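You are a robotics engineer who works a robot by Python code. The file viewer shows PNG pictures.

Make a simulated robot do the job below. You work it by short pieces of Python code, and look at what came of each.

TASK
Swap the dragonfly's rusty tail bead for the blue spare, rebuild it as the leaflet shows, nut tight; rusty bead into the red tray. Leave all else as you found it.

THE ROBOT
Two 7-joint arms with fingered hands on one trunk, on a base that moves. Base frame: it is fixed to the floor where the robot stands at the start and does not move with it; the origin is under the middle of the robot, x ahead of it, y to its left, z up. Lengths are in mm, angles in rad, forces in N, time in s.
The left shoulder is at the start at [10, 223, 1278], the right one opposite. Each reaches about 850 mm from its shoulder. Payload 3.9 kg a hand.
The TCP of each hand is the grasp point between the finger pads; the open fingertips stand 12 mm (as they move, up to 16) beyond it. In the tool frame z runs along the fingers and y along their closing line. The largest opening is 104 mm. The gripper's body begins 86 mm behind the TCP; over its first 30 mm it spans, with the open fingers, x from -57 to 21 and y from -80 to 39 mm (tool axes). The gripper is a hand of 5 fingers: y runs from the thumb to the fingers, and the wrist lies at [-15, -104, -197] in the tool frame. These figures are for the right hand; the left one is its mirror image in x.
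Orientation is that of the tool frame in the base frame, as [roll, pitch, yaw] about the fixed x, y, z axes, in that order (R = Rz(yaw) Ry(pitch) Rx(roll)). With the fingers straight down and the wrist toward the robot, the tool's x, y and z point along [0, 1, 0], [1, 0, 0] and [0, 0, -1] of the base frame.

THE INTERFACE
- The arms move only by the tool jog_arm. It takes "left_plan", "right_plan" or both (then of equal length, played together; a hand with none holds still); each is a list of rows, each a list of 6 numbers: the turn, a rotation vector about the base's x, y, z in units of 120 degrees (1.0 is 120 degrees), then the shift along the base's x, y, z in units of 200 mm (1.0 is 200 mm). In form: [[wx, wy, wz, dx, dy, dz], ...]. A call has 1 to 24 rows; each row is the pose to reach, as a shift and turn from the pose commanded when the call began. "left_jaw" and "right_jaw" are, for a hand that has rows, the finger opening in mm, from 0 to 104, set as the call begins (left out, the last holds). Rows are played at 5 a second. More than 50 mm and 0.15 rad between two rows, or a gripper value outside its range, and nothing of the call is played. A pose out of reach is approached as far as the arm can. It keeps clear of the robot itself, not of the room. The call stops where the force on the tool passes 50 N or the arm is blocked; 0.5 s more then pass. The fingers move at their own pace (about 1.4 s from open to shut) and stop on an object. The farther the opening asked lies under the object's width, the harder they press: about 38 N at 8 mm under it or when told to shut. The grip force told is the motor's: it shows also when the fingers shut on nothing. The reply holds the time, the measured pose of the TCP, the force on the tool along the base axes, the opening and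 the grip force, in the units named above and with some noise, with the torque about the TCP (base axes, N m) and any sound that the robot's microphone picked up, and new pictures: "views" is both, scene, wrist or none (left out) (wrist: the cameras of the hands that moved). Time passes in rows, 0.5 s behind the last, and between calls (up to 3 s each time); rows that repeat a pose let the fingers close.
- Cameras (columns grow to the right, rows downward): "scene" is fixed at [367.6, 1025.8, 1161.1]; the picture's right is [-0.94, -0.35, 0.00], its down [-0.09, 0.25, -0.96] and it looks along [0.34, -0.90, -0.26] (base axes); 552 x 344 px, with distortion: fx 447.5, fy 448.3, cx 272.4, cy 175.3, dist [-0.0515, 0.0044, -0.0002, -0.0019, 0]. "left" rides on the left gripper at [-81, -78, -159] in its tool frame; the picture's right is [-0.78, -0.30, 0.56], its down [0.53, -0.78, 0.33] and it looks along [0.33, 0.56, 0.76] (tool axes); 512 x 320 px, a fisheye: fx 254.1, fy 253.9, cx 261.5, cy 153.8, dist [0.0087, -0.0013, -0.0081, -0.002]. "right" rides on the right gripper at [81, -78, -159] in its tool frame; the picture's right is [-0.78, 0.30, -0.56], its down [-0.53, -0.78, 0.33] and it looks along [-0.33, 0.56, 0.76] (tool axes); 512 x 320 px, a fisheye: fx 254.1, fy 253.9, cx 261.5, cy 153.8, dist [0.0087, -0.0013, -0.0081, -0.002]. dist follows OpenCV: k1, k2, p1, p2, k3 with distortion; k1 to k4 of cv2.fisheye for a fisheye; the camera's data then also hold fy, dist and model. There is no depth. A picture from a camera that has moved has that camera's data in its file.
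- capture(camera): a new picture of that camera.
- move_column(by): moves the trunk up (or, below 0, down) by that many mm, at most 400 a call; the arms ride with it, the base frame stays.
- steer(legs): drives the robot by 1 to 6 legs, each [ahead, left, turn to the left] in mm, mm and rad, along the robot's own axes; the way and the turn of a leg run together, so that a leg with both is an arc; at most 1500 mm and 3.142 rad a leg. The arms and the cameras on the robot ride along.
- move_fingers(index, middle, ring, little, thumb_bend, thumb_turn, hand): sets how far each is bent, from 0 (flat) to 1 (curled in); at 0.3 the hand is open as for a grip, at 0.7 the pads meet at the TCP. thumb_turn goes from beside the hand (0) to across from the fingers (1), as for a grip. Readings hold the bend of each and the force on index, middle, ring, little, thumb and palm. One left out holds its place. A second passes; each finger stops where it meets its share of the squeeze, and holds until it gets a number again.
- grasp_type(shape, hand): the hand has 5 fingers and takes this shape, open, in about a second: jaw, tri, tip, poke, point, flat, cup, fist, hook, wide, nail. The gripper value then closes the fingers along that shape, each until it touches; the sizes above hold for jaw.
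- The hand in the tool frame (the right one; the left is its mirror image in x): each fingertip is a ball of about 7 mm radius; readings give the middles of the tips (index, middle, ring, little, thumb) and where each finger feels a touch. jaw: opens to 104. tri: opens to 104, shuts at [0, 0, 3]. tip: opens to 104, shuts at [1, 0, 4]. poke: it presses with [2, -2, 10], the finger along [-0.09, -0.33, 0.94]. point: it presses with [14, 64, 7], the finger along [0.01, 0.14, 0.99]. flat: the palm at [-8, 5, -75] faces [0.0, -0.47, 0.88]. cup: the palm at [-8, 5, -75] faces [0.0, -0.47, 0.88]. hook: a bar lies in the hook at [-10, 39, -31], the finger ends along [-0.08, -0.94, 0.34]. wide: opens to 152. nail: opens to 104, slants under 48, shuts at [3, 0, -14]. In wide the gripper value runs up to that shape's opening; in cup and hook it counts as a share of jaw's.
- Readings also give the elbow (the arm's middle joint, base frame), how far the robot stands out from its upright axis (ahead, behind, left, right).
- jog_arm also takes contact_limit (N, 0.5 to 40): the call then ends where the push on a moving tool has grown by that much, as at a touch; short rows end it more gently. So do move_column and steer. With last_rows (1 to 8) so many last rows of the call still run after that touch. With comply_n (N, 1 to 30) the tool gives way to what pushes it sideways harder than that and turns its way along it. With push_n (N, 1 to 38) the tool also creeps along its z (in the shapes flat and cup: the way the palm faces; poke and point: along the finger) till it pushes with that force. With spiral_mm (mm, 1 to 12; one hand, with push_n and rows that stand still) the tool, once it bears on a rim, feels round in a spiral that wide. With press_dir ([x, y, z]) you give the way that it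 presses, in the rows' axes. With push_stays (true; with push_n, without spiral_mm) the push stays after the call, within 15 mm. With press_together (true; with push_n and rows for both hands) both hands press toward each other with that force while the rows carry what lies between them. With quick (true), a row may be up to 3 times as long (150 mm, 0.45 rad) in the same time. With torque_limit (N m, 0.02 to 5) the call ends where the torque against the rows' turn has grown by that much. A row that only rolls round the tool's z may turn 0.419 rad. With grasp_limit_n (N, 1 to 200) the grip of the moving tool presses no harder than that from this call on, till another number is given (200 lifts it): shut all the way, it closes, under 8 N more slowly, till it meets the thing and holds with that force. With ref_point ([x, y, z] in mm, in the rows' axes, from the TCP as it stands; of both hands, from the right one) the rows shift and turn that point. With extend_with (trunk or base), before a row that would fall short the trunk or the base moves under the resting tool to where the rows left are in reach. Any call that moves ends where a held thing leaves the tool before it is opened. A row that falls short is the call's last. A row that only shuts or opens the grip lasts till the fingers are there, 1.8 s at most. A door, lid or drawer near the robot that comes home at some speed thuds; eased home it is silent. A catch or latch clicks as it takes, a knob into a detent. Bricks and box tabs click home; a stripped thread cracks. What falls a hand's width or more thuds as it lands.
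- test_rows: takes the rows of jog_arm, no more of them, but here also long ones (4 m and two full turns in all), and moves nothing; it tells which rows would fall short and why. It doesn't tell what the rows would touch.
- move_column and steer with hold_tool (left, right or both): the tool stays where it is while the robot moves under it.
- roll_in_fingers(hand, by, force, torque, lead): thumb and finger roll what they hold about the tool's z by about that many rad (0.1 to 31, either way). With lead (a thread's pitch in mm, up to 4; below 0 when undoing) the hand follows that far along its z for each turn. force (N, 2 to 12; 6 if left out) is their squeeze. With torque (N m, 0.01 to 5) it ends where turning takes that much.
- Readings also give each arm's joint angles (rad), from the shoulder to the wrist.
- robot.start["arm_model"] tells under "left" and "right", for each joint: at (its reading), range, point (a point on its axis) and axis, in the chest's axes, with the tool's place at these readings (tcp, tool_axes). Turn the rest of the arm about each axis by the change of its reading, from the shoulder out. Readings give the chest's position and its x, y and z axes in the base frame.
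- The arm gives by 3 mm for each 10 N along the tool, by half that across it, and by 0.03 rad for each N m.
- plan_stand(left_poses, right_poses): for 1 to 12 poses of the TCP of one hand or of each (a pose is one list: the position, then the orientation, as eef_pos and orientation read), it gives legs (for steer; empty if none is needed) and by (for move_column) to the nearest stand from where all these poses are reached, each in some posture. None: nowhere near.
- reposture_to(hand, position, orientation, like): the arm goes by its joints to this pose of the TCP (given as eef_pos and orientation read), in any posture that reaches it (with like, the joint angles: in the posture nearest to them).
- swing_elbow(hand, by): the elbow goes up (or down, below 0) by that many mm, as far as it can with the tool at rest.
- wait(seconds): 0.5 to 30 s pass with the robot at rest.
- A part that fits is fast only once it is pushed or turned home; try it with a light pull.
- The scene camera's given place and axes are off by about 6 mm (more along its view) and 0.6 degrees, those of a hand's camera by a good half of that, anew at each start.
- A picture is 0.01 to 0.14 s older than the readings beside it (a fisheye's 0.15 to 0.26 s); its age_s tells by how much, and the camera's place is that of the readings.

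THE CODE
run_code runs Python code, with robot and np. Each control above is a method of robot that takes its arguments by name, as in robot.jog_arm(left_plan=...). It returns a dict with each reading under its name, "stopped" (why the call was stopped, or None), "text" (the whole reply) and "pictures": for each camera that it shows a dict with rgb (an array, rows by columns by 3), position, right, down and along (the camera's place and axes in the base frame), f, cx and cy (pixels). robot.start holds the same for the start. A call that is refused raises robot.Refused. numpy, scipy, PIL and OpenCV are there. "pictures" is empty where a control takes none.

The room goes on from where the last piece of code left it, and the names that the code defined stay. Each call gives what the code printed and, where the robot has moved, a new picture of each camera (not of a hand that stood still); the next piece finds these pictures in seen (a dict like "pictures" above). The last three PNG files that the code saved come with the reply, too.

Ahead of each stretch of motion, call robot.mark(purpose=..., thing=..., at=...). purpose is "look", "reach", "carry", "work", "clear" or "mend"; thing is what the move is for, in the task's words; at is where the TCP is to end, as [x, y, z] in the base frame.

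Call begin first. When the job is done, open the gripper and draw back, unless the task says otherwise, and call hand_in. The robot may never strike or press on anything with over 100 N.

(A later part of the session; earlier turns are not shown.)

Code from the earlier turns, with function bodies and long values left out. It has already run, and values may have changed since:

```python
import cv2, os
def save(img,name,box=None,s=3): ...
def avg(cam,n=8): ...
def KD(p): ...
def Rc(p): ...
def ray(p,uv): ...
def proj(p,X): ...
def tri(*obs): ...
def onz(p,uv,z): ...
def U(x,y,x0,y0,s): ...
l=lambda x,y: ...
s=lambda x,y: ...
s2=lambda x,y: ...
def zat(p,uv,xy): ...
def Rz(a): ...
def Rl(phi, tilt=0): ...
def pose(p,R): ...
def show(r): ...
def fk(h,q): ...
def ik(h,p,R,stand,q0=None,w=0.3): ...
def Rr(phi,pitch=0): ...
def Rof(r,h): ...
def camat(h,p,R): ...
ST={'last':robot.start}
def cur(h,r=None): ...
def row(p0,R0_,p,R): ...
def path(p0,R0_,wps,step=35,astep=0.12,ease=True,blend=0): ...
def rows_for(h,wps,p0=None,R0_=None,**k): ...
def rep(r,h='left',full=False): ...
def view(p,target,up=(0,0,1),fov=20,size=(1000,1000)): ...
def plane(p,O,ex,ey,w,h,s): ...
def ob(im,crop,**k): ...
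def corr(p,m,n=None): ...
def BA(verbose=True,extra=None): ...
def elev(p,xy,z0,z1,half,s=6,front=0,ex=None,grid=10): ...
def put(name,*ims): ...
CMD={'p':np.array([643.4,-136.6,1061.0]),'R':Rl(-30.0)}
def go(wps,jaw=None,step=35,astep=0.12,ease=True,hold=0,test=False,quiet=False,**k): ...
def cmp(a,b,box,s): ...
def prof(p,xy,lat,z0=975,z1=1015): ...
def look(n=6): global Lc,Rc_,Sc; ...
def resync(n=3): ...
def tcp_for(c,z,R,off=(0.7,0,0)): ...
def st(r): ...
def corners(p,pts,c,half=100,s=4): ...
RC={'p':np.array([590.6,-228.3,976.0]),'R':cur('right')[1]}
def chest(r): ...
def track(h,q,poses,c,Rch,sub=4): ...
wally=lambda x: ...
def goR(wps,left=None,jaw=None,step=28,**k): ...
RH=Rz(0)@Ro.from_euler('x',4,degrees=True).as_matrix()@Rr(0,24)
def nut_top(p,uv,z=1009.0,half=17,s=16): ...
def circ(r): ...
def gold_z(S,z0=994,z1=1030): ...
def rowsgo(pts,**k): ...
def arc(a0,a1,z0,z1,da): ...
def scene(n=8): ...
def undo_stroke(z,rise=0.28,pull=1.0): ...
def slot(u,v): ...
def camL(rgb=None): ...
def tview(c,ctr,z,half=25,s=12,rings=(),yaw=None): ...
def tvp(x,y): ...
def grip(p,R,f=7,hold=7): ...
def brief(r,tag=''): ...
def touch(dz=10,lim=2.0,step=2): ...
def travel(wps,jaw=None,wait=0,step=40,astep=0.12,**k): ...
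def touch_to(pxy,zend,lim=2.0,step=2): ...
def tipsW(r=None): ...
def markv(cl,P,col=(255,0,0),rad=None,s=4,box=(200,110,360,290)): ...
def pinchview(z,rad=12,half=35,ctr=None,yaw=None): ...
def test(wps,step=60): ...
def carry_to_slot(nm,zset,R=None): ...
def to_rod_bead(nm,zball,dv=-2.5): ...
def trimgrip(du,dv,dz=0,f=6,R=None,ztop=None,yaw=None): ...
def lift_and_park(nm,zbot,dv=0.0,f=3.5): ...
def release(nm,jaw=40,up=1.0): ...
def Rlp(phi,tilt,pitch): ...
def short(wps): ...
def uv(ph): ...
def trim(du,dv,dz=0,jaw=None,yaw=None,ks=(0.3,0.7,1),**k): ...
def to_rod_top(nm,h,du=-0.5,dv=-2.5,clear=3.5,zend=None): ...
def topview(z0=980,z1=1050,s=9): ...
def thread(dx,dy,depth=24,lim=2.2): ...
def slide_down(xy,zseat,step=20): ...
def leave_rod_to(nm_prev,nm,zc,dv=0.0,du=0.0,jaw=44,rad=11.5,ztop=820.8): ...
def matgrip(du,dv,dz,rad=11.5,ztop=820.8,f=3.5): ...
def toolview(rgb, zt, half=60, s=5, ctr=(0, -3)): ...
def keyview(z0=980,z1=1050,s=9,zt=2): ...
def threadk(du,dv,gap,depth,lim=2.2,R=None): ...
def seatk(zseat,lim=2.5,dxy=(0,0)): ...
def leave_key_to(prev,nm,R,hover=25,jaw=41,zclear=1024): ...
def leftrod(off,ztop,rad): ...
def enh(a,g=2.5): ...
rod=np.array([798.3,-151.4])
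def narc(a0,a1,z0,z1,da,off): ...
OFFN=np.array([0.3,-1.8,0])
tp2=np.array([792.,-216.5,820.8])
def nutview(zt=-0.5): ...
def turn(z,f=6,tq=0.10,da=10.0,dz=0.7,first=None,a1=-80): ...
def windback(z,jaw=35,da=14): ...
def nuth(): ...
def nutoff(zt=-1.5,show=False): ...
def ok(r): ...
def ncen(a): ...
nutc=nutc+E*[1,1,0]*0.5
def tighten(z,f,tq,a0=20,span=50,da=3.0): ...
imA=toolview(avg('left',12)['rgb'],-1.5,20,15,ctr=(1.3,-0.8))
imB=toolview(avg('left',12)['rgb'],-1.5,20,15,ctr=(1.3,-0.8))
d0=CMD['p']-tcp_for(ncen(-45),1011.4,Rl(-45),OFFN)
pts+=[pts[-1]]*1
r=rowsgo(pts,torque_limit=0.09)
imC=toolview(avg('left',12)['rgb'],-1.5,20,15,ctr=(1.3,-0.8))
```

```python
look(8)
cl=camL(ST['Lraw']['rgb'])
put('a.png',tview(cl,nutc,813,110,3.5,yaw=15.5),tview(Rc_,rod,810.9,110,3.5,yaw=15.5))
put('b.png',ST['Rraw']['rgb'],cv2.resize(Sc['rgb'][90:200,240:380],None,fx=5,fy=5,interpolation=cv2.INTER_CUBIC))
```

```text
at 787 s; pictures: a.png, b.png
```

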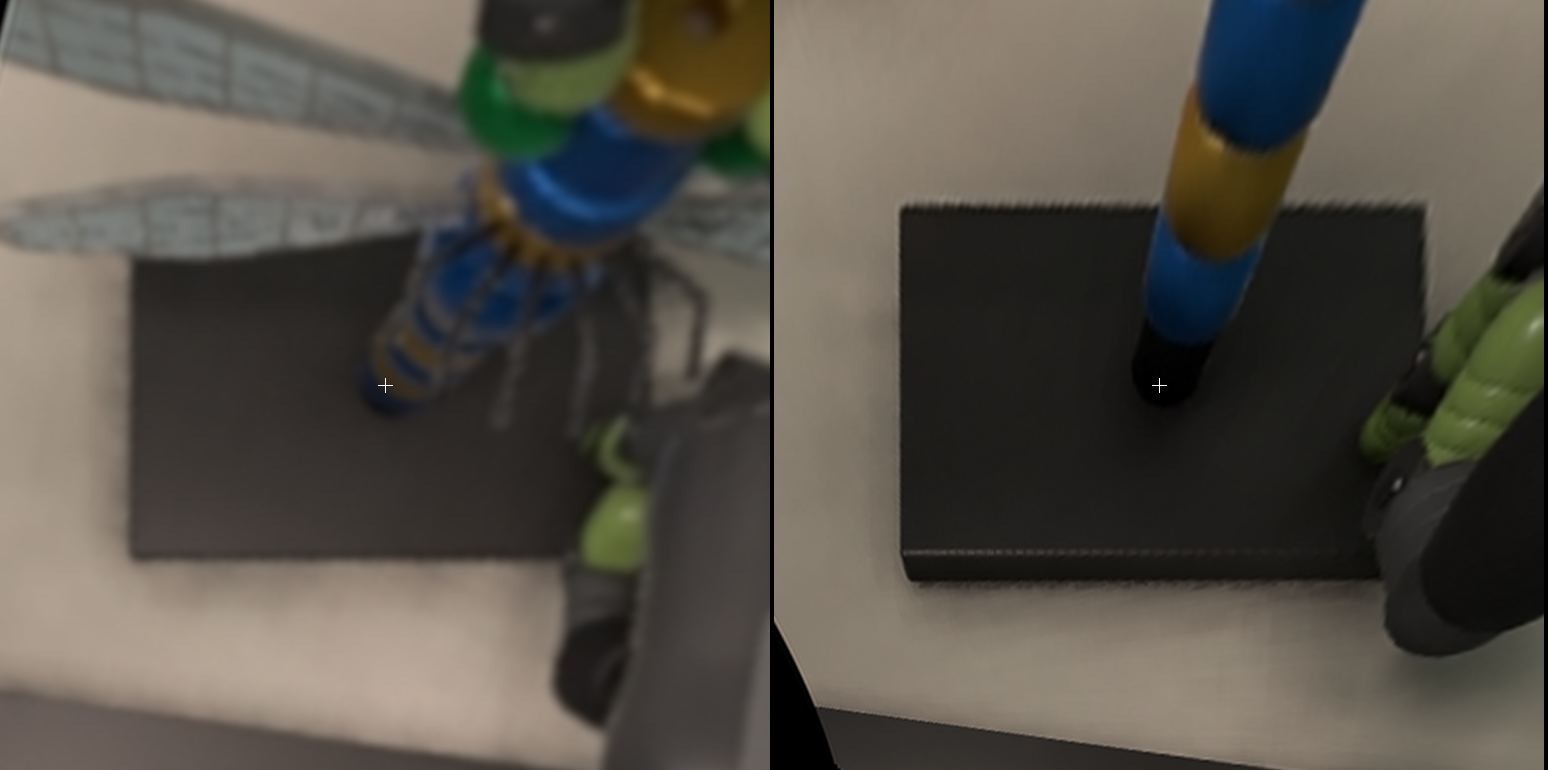

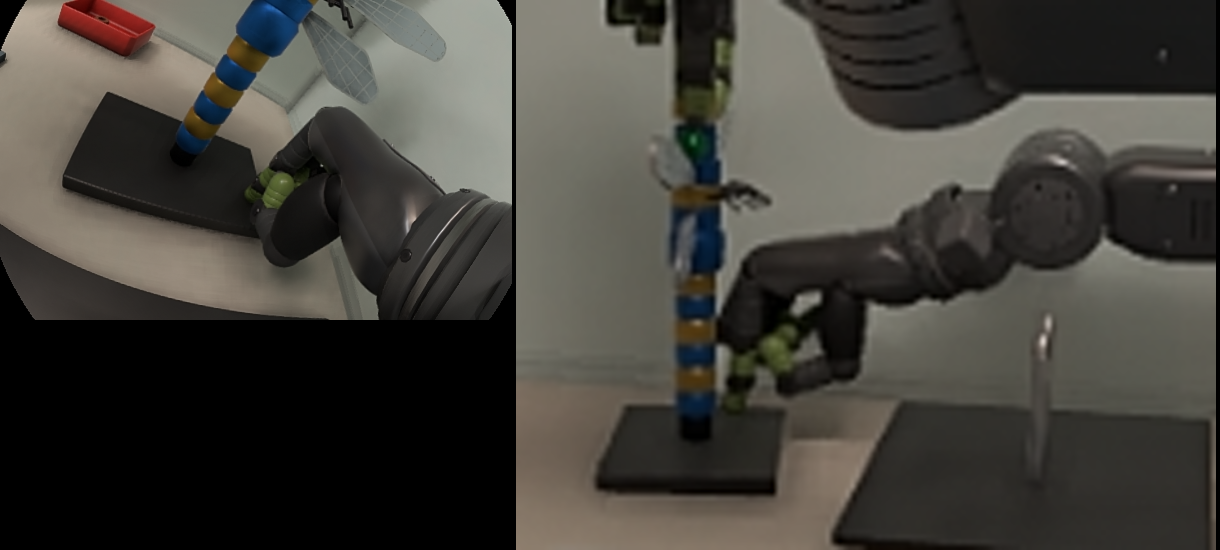

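```python
from scipy.ndimage import map_coordinates
def prof(im,c,s,a0,a1):
    g=im.astype(float)[...,2];out=[]
    for a in np.arange(a0,a1,1.0):
        rr=np.arange(10.0,15.0,0.02);xs=c[0]+rr*s*np.cos(np.radians(a));ys=c[1]-rr*s*np.sin(np.radians(a))
        v=map_coordinates(g,[ys,xs],order=1);t=(v[:20].mean()+v[-20:].mean())/2;i=np.argmax(v>t);out.append((a,rr[i]))
    return np.array(out)
def phase(P,n=12):
    a=np.radians(P[:,0]);A=np.c_[np.ones(len(a)),np.cos(a),np.sin(a),np.cos(n*a),np.sin(n*a)]
    k=np.linalg.lstsq(A,P[:,1],rcond=None)[0];return round(np.hypot(k[3],k[4]),3),round(np.degrees(np.arctan2(k[4],k[3]))/n%(360/n),1),round(np.std(P[:,1]-A@k),3)
for nm,im in (('A',imA),('B',imB),('C',imC)):
    P=prof(im,(292,297),15,146,203);print(nm,[ (n,phase(P,n)) for n in (10,12,14,16)])
    print(np.round(P[::4,1],2).tolist())
```

```text
A [(10, (np.float64(0.144), np.float64(34.4), np.float64(0.061))), (12, (np.float64(0.118), np.float64(27.0), np.float64(0.077))), (14, (np.float64(0.101), np.float64(19.9), np.float64(0.089))), (16, (np.float64(0.089), np.float64(15.1), np.float64(0.095)))]
[12.46, 12.24, 12.12, 12.06, 12.08, 12.14, 12.22, 12.36, 12.4, 12.26, 12.16, 12.2, 12.18, 12.12, 11.92]
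B [(10, (np.float64(0.13), np.float64(29.7), np.float64(0.04))), (12, (np.float64(0.119), np.float64(23.6), np.float64(0.027))), (14, (np.float64(0.122), np.float64(19.4), np.float64(0.027))), (16, (np.float64(0.094), np.float64(16.3), np.float64(0.061)))]
[12.74, 12.68, 12.56, 12.52, 12.52, 12.54, 12.64, 12.72, 12.62, 12.44, 12.38, 12.38, 12.38, 12.48, 12.42]
C [(10, (np.float64(0.127), np.float64(3.3), np.float64(0.062))), (12, (np.float64(0.136), np.float64(1.2), np.float64(0.061))), (14, (np.float64(0.108), np.float64(24.9), np.float64(0.083))), (16, (np.float64(0.078), np.float64(19.2), np.float64(0.096)))]
[12.48, 12.54, 12.56, 12.48, 12.36, 12.32, 12.4, 12.56, 12.72, 12.74, 12.62, 12.58, 12.66, 12.64, 12.42]
at 787 s; pictures: none, as the robot has not moved
```

```python
z=1011.4
r=rowsgo([(CMD['p'],CMD['R'])]*2+narc(-72,15,z,z,8.3,OFFN),left_jaw=35);brief(r,'back')
o=nutoff()+[0.5,0.5,0];print('height',nuth(),'off',o)
im0=toolview(avg('left',12)['rgb'],-1.5,20,15,ctr=(1.3,-0.8))
r=rowsgo([(CMD['p'],CMD['R'])]*4,left_jaw=0,grasp_limit_n=17);brief(r,'grip');st(r);print(r.get('left_mean force'),circ(r))
o2=nutoff()+[0.5,0.5,0];print(o2)
im1=toolview(avg('left',12)['rgb'],-1.5,20,15,ctr=(1.3,-0.8))
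put('a.png',im0,im1)
```

```text
back t 791.8  cmd [ 800.4 -148.3 1011.4] err [-2.4 -0.7  0.2] [ 1.  1. -8.] F [-1.1, 0.2, -0.9] gap 34.9 ff [0.1, 0.0, 0.0, 0.0, 0.0]
height (1002.33, -1.01) off [-0.7 -1.4  0. ]
grip t 793.7  cmd [ 800.4 -148.3 1011.4] err [ 0.5  0.7 -1.7] [ 2. -4. -8.] F [0.8, 1.0, 0.2] gap 14.2 ff [9.1, 6.8, 0.1, 0.0, 14.3]
   M [0.0, 0.02, -0.04] tips [[-9.3, 11.2, 3.4], [8.7, 10.5, 2.7], [0.9, -21.3, 3.3]] touch [[-7.4, 6.6, 4.2], [7.4, 7.9, 2.5], None, None, [-1.1, -16.1, 2.1]]
[0.89, 0.23, 0.2] (array([-0.9, -4. ]), np.float64(17.38380739474436), array([119. ,  56.6, -84.1]))
[-0.5 -1.8  0. ]
at 794 s; pictures: scene, left, a.png
```

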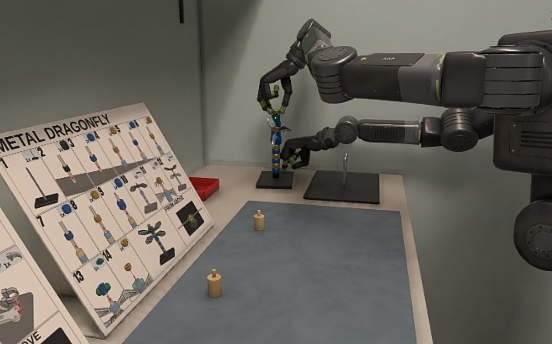

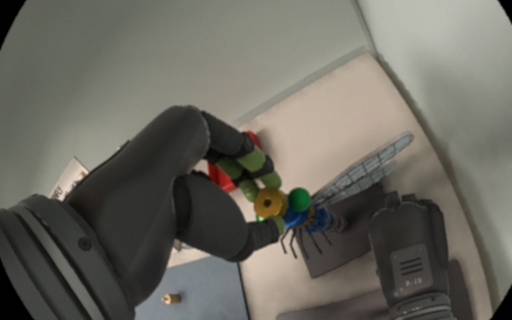

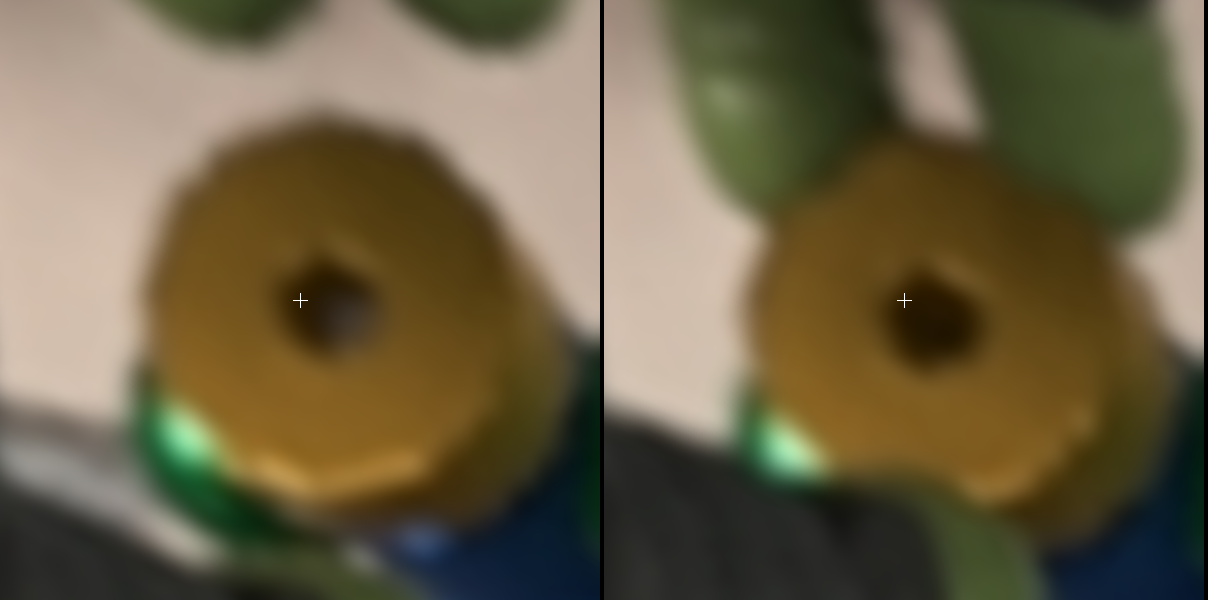

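```python
og=np.array([-0.6,-2.4,0]);cc=(CMD['p']+CMD['R']@og)*[1,1,0]
def arc2(a0,a1,z,da):
    n=int(np.ceil(abs(a1-a0)/da))+1;w=np.ones(n);w[0]=w[-1]=.5;ts=np.cumsum(w)/w.sum()
    return [(tcp_for(cc+np.array([-0.5,-1.2,0])*(15-(a0+(a1-a0)*t))/100,z,Rl(a0+(a1-a0)*t),og),Rl(a0+(a1-a0)*t)) for t in ts]
pts=arc2(15,-30,z,3)
r=rowsgo(pts,torque_limit=0.35);brief(r,'turn');st(r);print(np.degrees(r['left_orientation']),r['right_ft_force'])
print(r['text'].split('\n')[-3:])
im2=toolview(avg('left',12)['rgb'],-1.5,20,15,ctr=(1.3,-0.8))
put('a.png',im1,im2)
for nm,im in (('1',im1),('2',im2)):
    P=prof(im,(327,320),15,150,200);print(nm,phase(P),np.round(P[::4,1],2).tolist())
```

```text
turn t 799.7  cmd [ 800.4 -150.7 1011.4] err [ 0.4  0.9 -1. ] [ 5.  0. 11.] F [0.7, 3.0, 0.3] gap 13.5 ff [10.2, 13.5, 0.0, 0.0, 18.1]
   M [0.01, -0.02, 0.32] tips [[-9.9, 12.3, 3.9], [9.9, 8.8, 3.4], [-1.0, -19.9, 3.0]] touch [[-6.7, 7.6, 4.5], [5.7, 6.8, 2.4], None, None, [0.6, -14.8, 2.6]]
[-179.9   -0.2   60.6] [-2.6, 1.0, 21.7]
['chest position: [118.0, 56.6, 1130.8]', 'chest axes: [[0.8639, -0.4978, -0.0771], [0.4992, 0.8665, -0.0009], [0.0672, -0.0377, 0.997]]', 'stops so far: 1']
1 (np.float64(0.202), np.float64(23.6), np.float64(0.057)) [12.72, 12.44, 12.34, 12.36, 12.44, 12.56, 12.6, 12.54, 12.46, 12.4, 12.36, 12.5, 13.02]
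2 (np.float64(0.136), np.float64(5.3), np.float64(0.1)) [11.62, 12.0, 11.86, 11.44, 11.24, 11.24, 11.22, 11.26, 11.26, 11.26, 11.22, 11.18, 11.18]
at 800 s; pictures: scene, left, a.png
```

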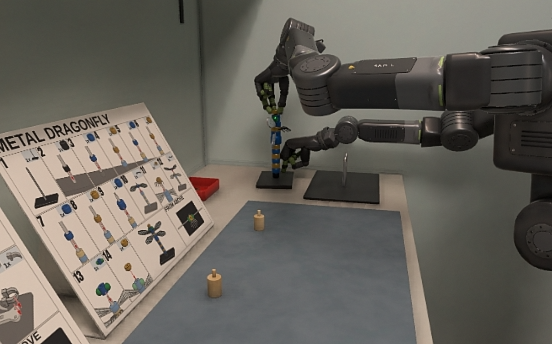

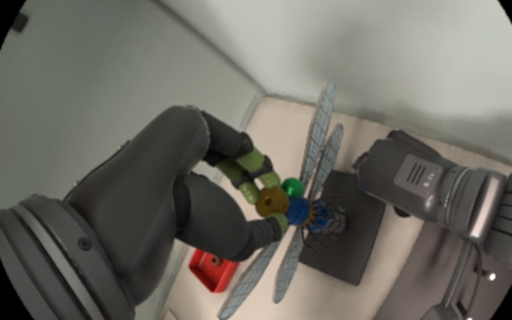

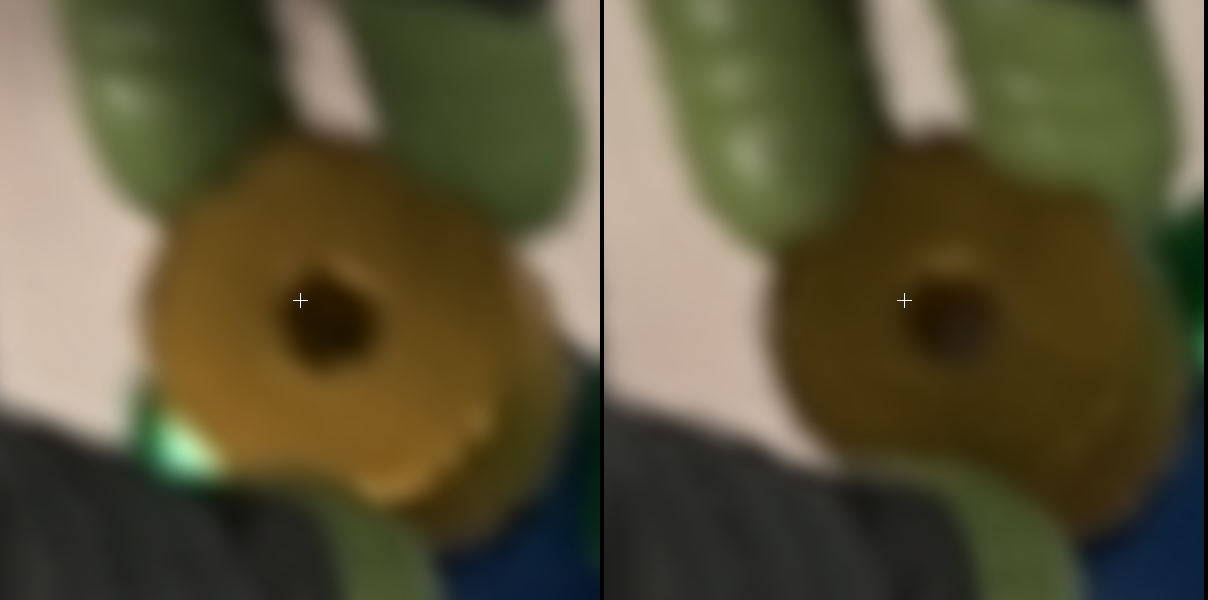

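```python
p0=CMD['p'].copy();R0=CMD['R'].copy();end=np.array([700.,-30.,1075.])
robot.mark(purpose='clear',thing='nut',at=[float(x) for x in end])
r=rowsgo([(p0,R0)],left_jaw=42);brief(r,'open')
top=p0+[0,0,42]
r=travel([(top,R0,14),(top+[-35,20,12],R0,28),(end,Rl(-15),30)])
t=robot.test_rows(right_plan=[[0,0,0,0,0,0]])['text'];print(t)
print(r['right_eef_pos'],r['right_fingertips'][0],np.degrees(r['right_orientation']),r['right_ft_force'])
look(8)
put('a.png',elev(Sc,rod,800,1030,60,3),ST['Lraw']['rgb'])
```

```text
open t 801.5  cmd [ 800.4 -150.7 1011.4] err [-0.9 -0.2 -1.5] [ 4. -1.  1.] F [-0.2, 0.0, -0.1] gap 42.3 ff [0.1, 0.1, 0.0, 0.0, 0.0]
go t 804.4  cmd [ 700.  -30. 1075.] err [-0.8  0.   0.3] [-1.  3. -5.] F [-0.6, 0.2, -0.2] gap 42.2 ff [0.1, 0.0, 0.0, 0.0, 0.0]
    elbow [590.0, 277.7, 1125.8] [1.613, 0.723, -1.04, 1.78, 1.009, -1.833, 1.079]
every row is in reach
right fingertips at the last pose, as now bent (base frame): [[794.0, -215.0, 801.0], [766.0, -229.0, 843.0], [760.0, -245.0, 848.0], [757.0, -258.0, 852.0], [769.0, -214.0, 839.0]]
[791.6, -214.2, 820.1] [2.4, 3.6, 3.2] [154.4  -4.4  90.6] [-0.4, -0.7, 22.2]
at 804 s; pictures: scene, left, a.png
```

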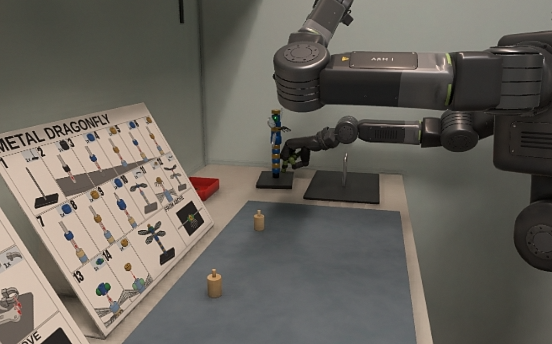

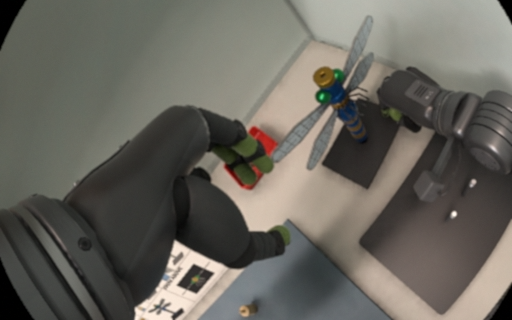

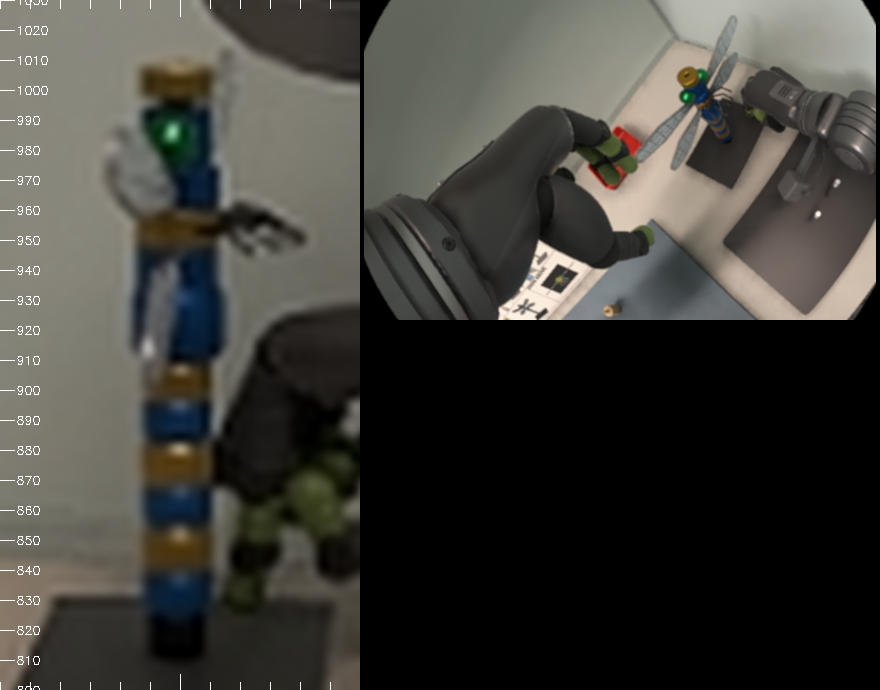

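```python
RC['p']=np.array([789.5,-217.6,802.3]);RC['R']=RH.copy()
robot.mark(purpose='clear',thing='stand',at=[700.,-187.,897.])
r=goR([(np.array([789.,-217.3,821.]),RH,4.5),(np.array([787.,-216.5,831.]),RH,7),(tp2+[-40,6,32],RH,14)])
el=r['right_elbow']
if not r['stopped'] and el[1]-wally(el[0])>100:
    r=goR([(np.array([700,-187,897.]),RH)],step=18)
```

```text
t 806.8 stop None | right [750.1, -209.1, 852.8] [156.   -4.2  90.2] F [0.5, -0.4, 0.3] M [-0.01, 0.0, -0.02] gap 0.2 grip 0.0 ff [0.0, 0.0, 0.0, 0.0, 0.0, 0.0]
    ["right joints allow a turn about the tool's z of: [1.571, -0.349]", 'stops so far: 1']
elbow [285.9, -317.3, 968.2] wall gap 74 [1.117, 0.105, -1.073, 1.131, 0.504, -0.674, 0.543]
at 807 s; pictures: scene, right
```

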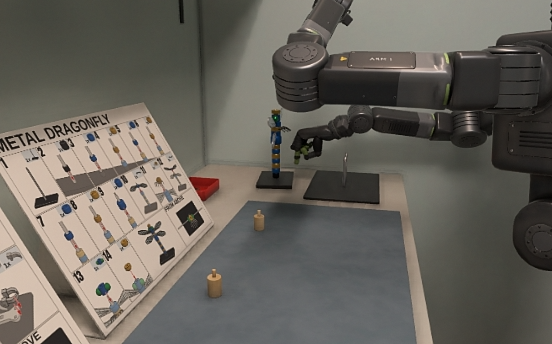

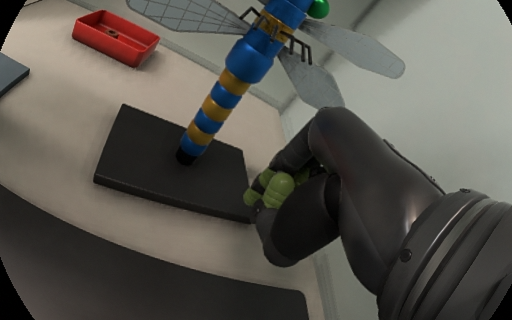

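```python
r=robot.swing_elbow(hand='right',by=-50);el=r['right_elbow'];print(el,el[1]-wally(el[0]),r['right_joint angles'],r['right_eef_pos'])
robot.mark(purpose='clear',thing='stand',at=[630.,-190.,965.])
if el[1]-wally(el[0])>125:
    r=goR([(np.array([700,-187,905.]),Rr(-3,30))],step=20)
```

```text
[278.2, -262.4, 926.1] 130.35540000000003 [0.939, -0.045, -0.674, 1.131, 0.387, -0.785, 0.195] [751.0, -209.6, 852.8]
t 809.3 stop None | right [699.3, -185.2, 905.8] [150.1  -0.2  87.4] F [-0.8, 0.3, -0.9] M [0.0, 0.01, 0.02] gap 0.2 grip 0.0 ff [0.1, 0.0, 0.1, 0.0, 0.0, 0.1]
    ["right joints allow a turn about the tool's z of: [0.698, -2.269]", 'stops so far: 1']
elbow [248.8, -287.4, 904.3] wall gap 110 [0.862, 0.072, -0.789, 1.557, 0.152, -0.967, 0.482]
at 809 s; pictures: scene, right
```

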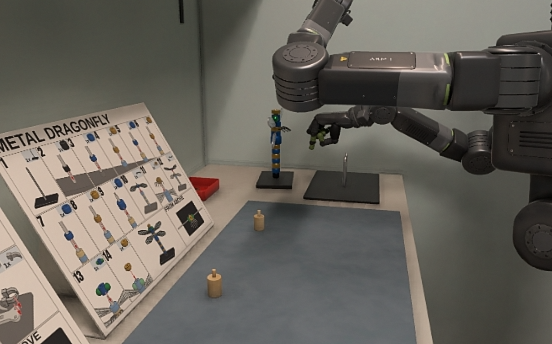

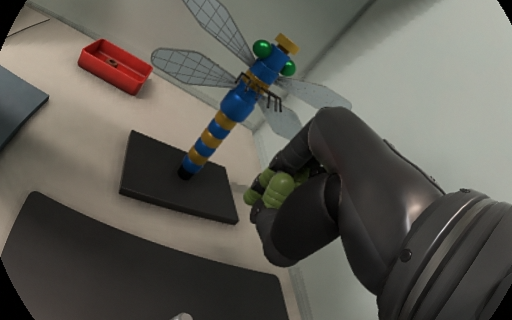

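```python
look(10);F1=dict(R=Rc_,raw=ST['Rraw'])
r=goR([(np.array([635,-195,968.]),Rr(-10,38))],step=22)
r=robot.grasp_type(shape='jaw',hand='right');print(r['right_finger_gap'],r['right_finger forces'],r['right_ft_force'],r['right_elbow'],r['left_finger_gap'])
look(10)
put('a.png',elev(F1['R'],rod,795,1030,125,3.6),elev(Sc,rod,795,1030,60,3.6))
put('b.png',cv2.resize(Sc['rgb'][95:335,0:240],None,fx=4,fy=4,interpolation=cv2.INTER_CUBIC))
put('c.png',cv2.resize(F1['raw']['rgb'][25:115,65:175],None,fx=6,fy=6,interpolation=cv2.INTER_CUBIC),tview(F1['R'],(797,-152),810.9,100,2.7,yaw=0))
```

```text
t 811.0 stop None | right [634.3, -193.8, 968.2] [142.    0.1  80.4] F [-0.3, 0.8, 0.5] M [0.04, 0.0, 0.02] gap 0.2 grip 0.1 ff [0.0, 0.0, 0.0, 0.0, 0.0, 0.1]
    ["right joints allow a turn about the tool's z of: [1.047, -4.189]", 'stops so far: 1']
elbow [217.2, -319.8, 898.2] wall gap 82 [0.834, 0.204, -0.848, 1.93, -0.042, -1.168, 0.716]
94.7 [0.0, 0.1, 0.0, 0.0, 0.1, 0.0] [0.0, 0.6, -0.5] [217.2, -319.8, 898.2] 42.2
at 812 s; pictures: scene, right, a.png, b.png, c.png
```

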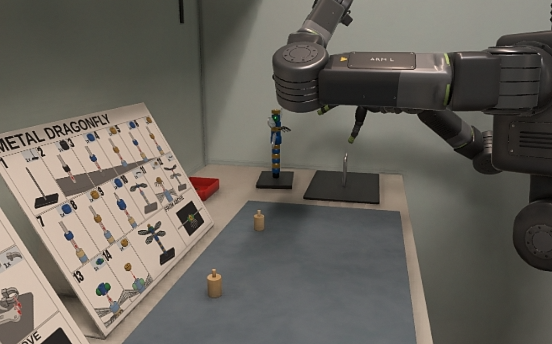

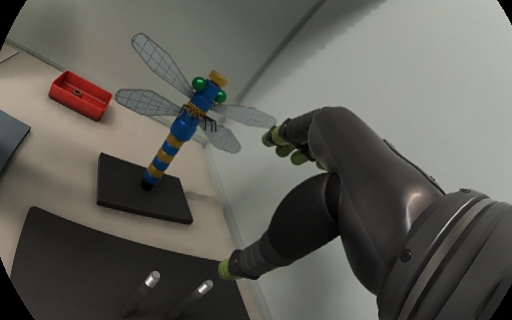

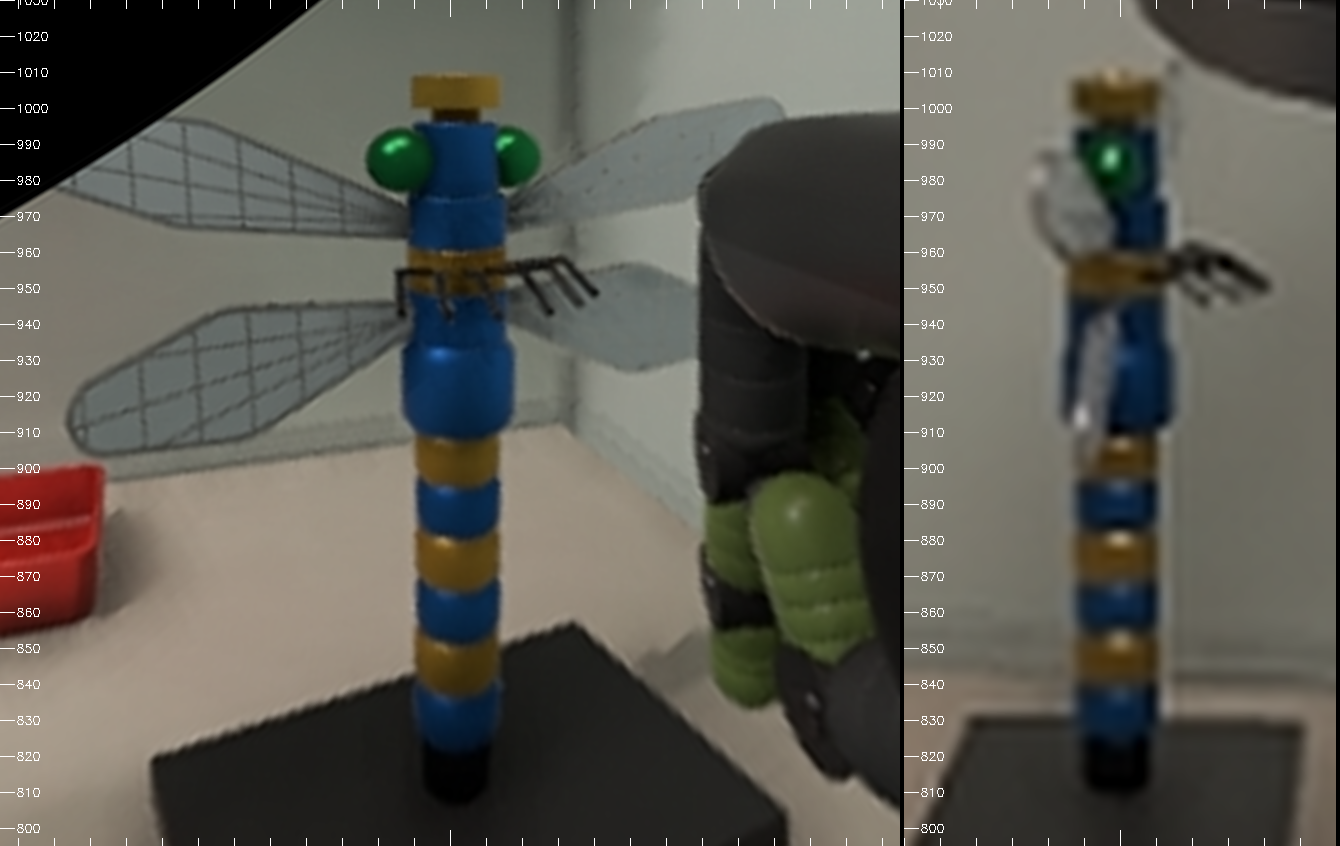

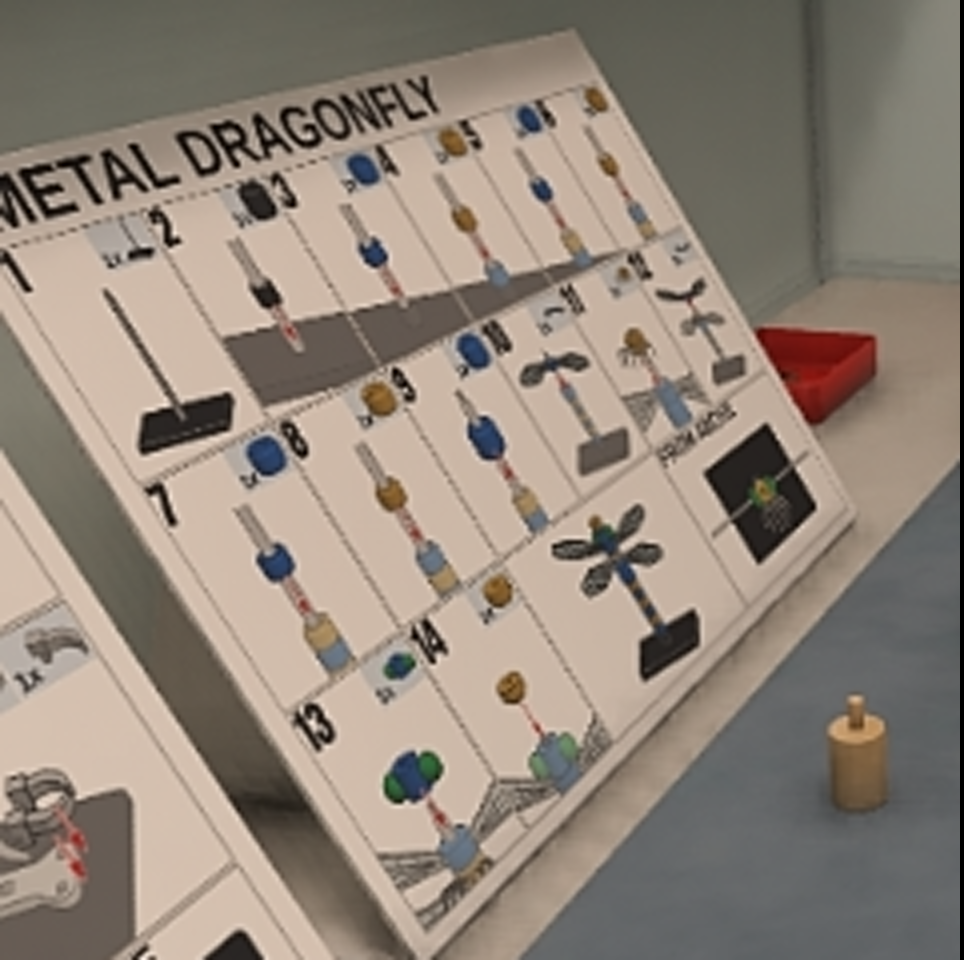

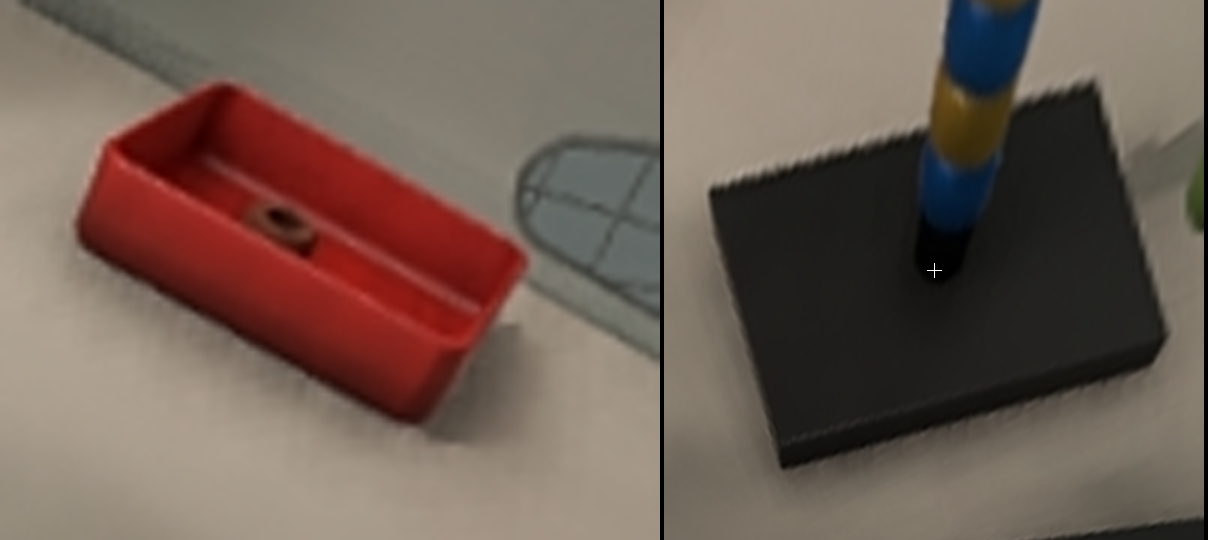

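Request:
hand_in()

```text
Handed in.
```

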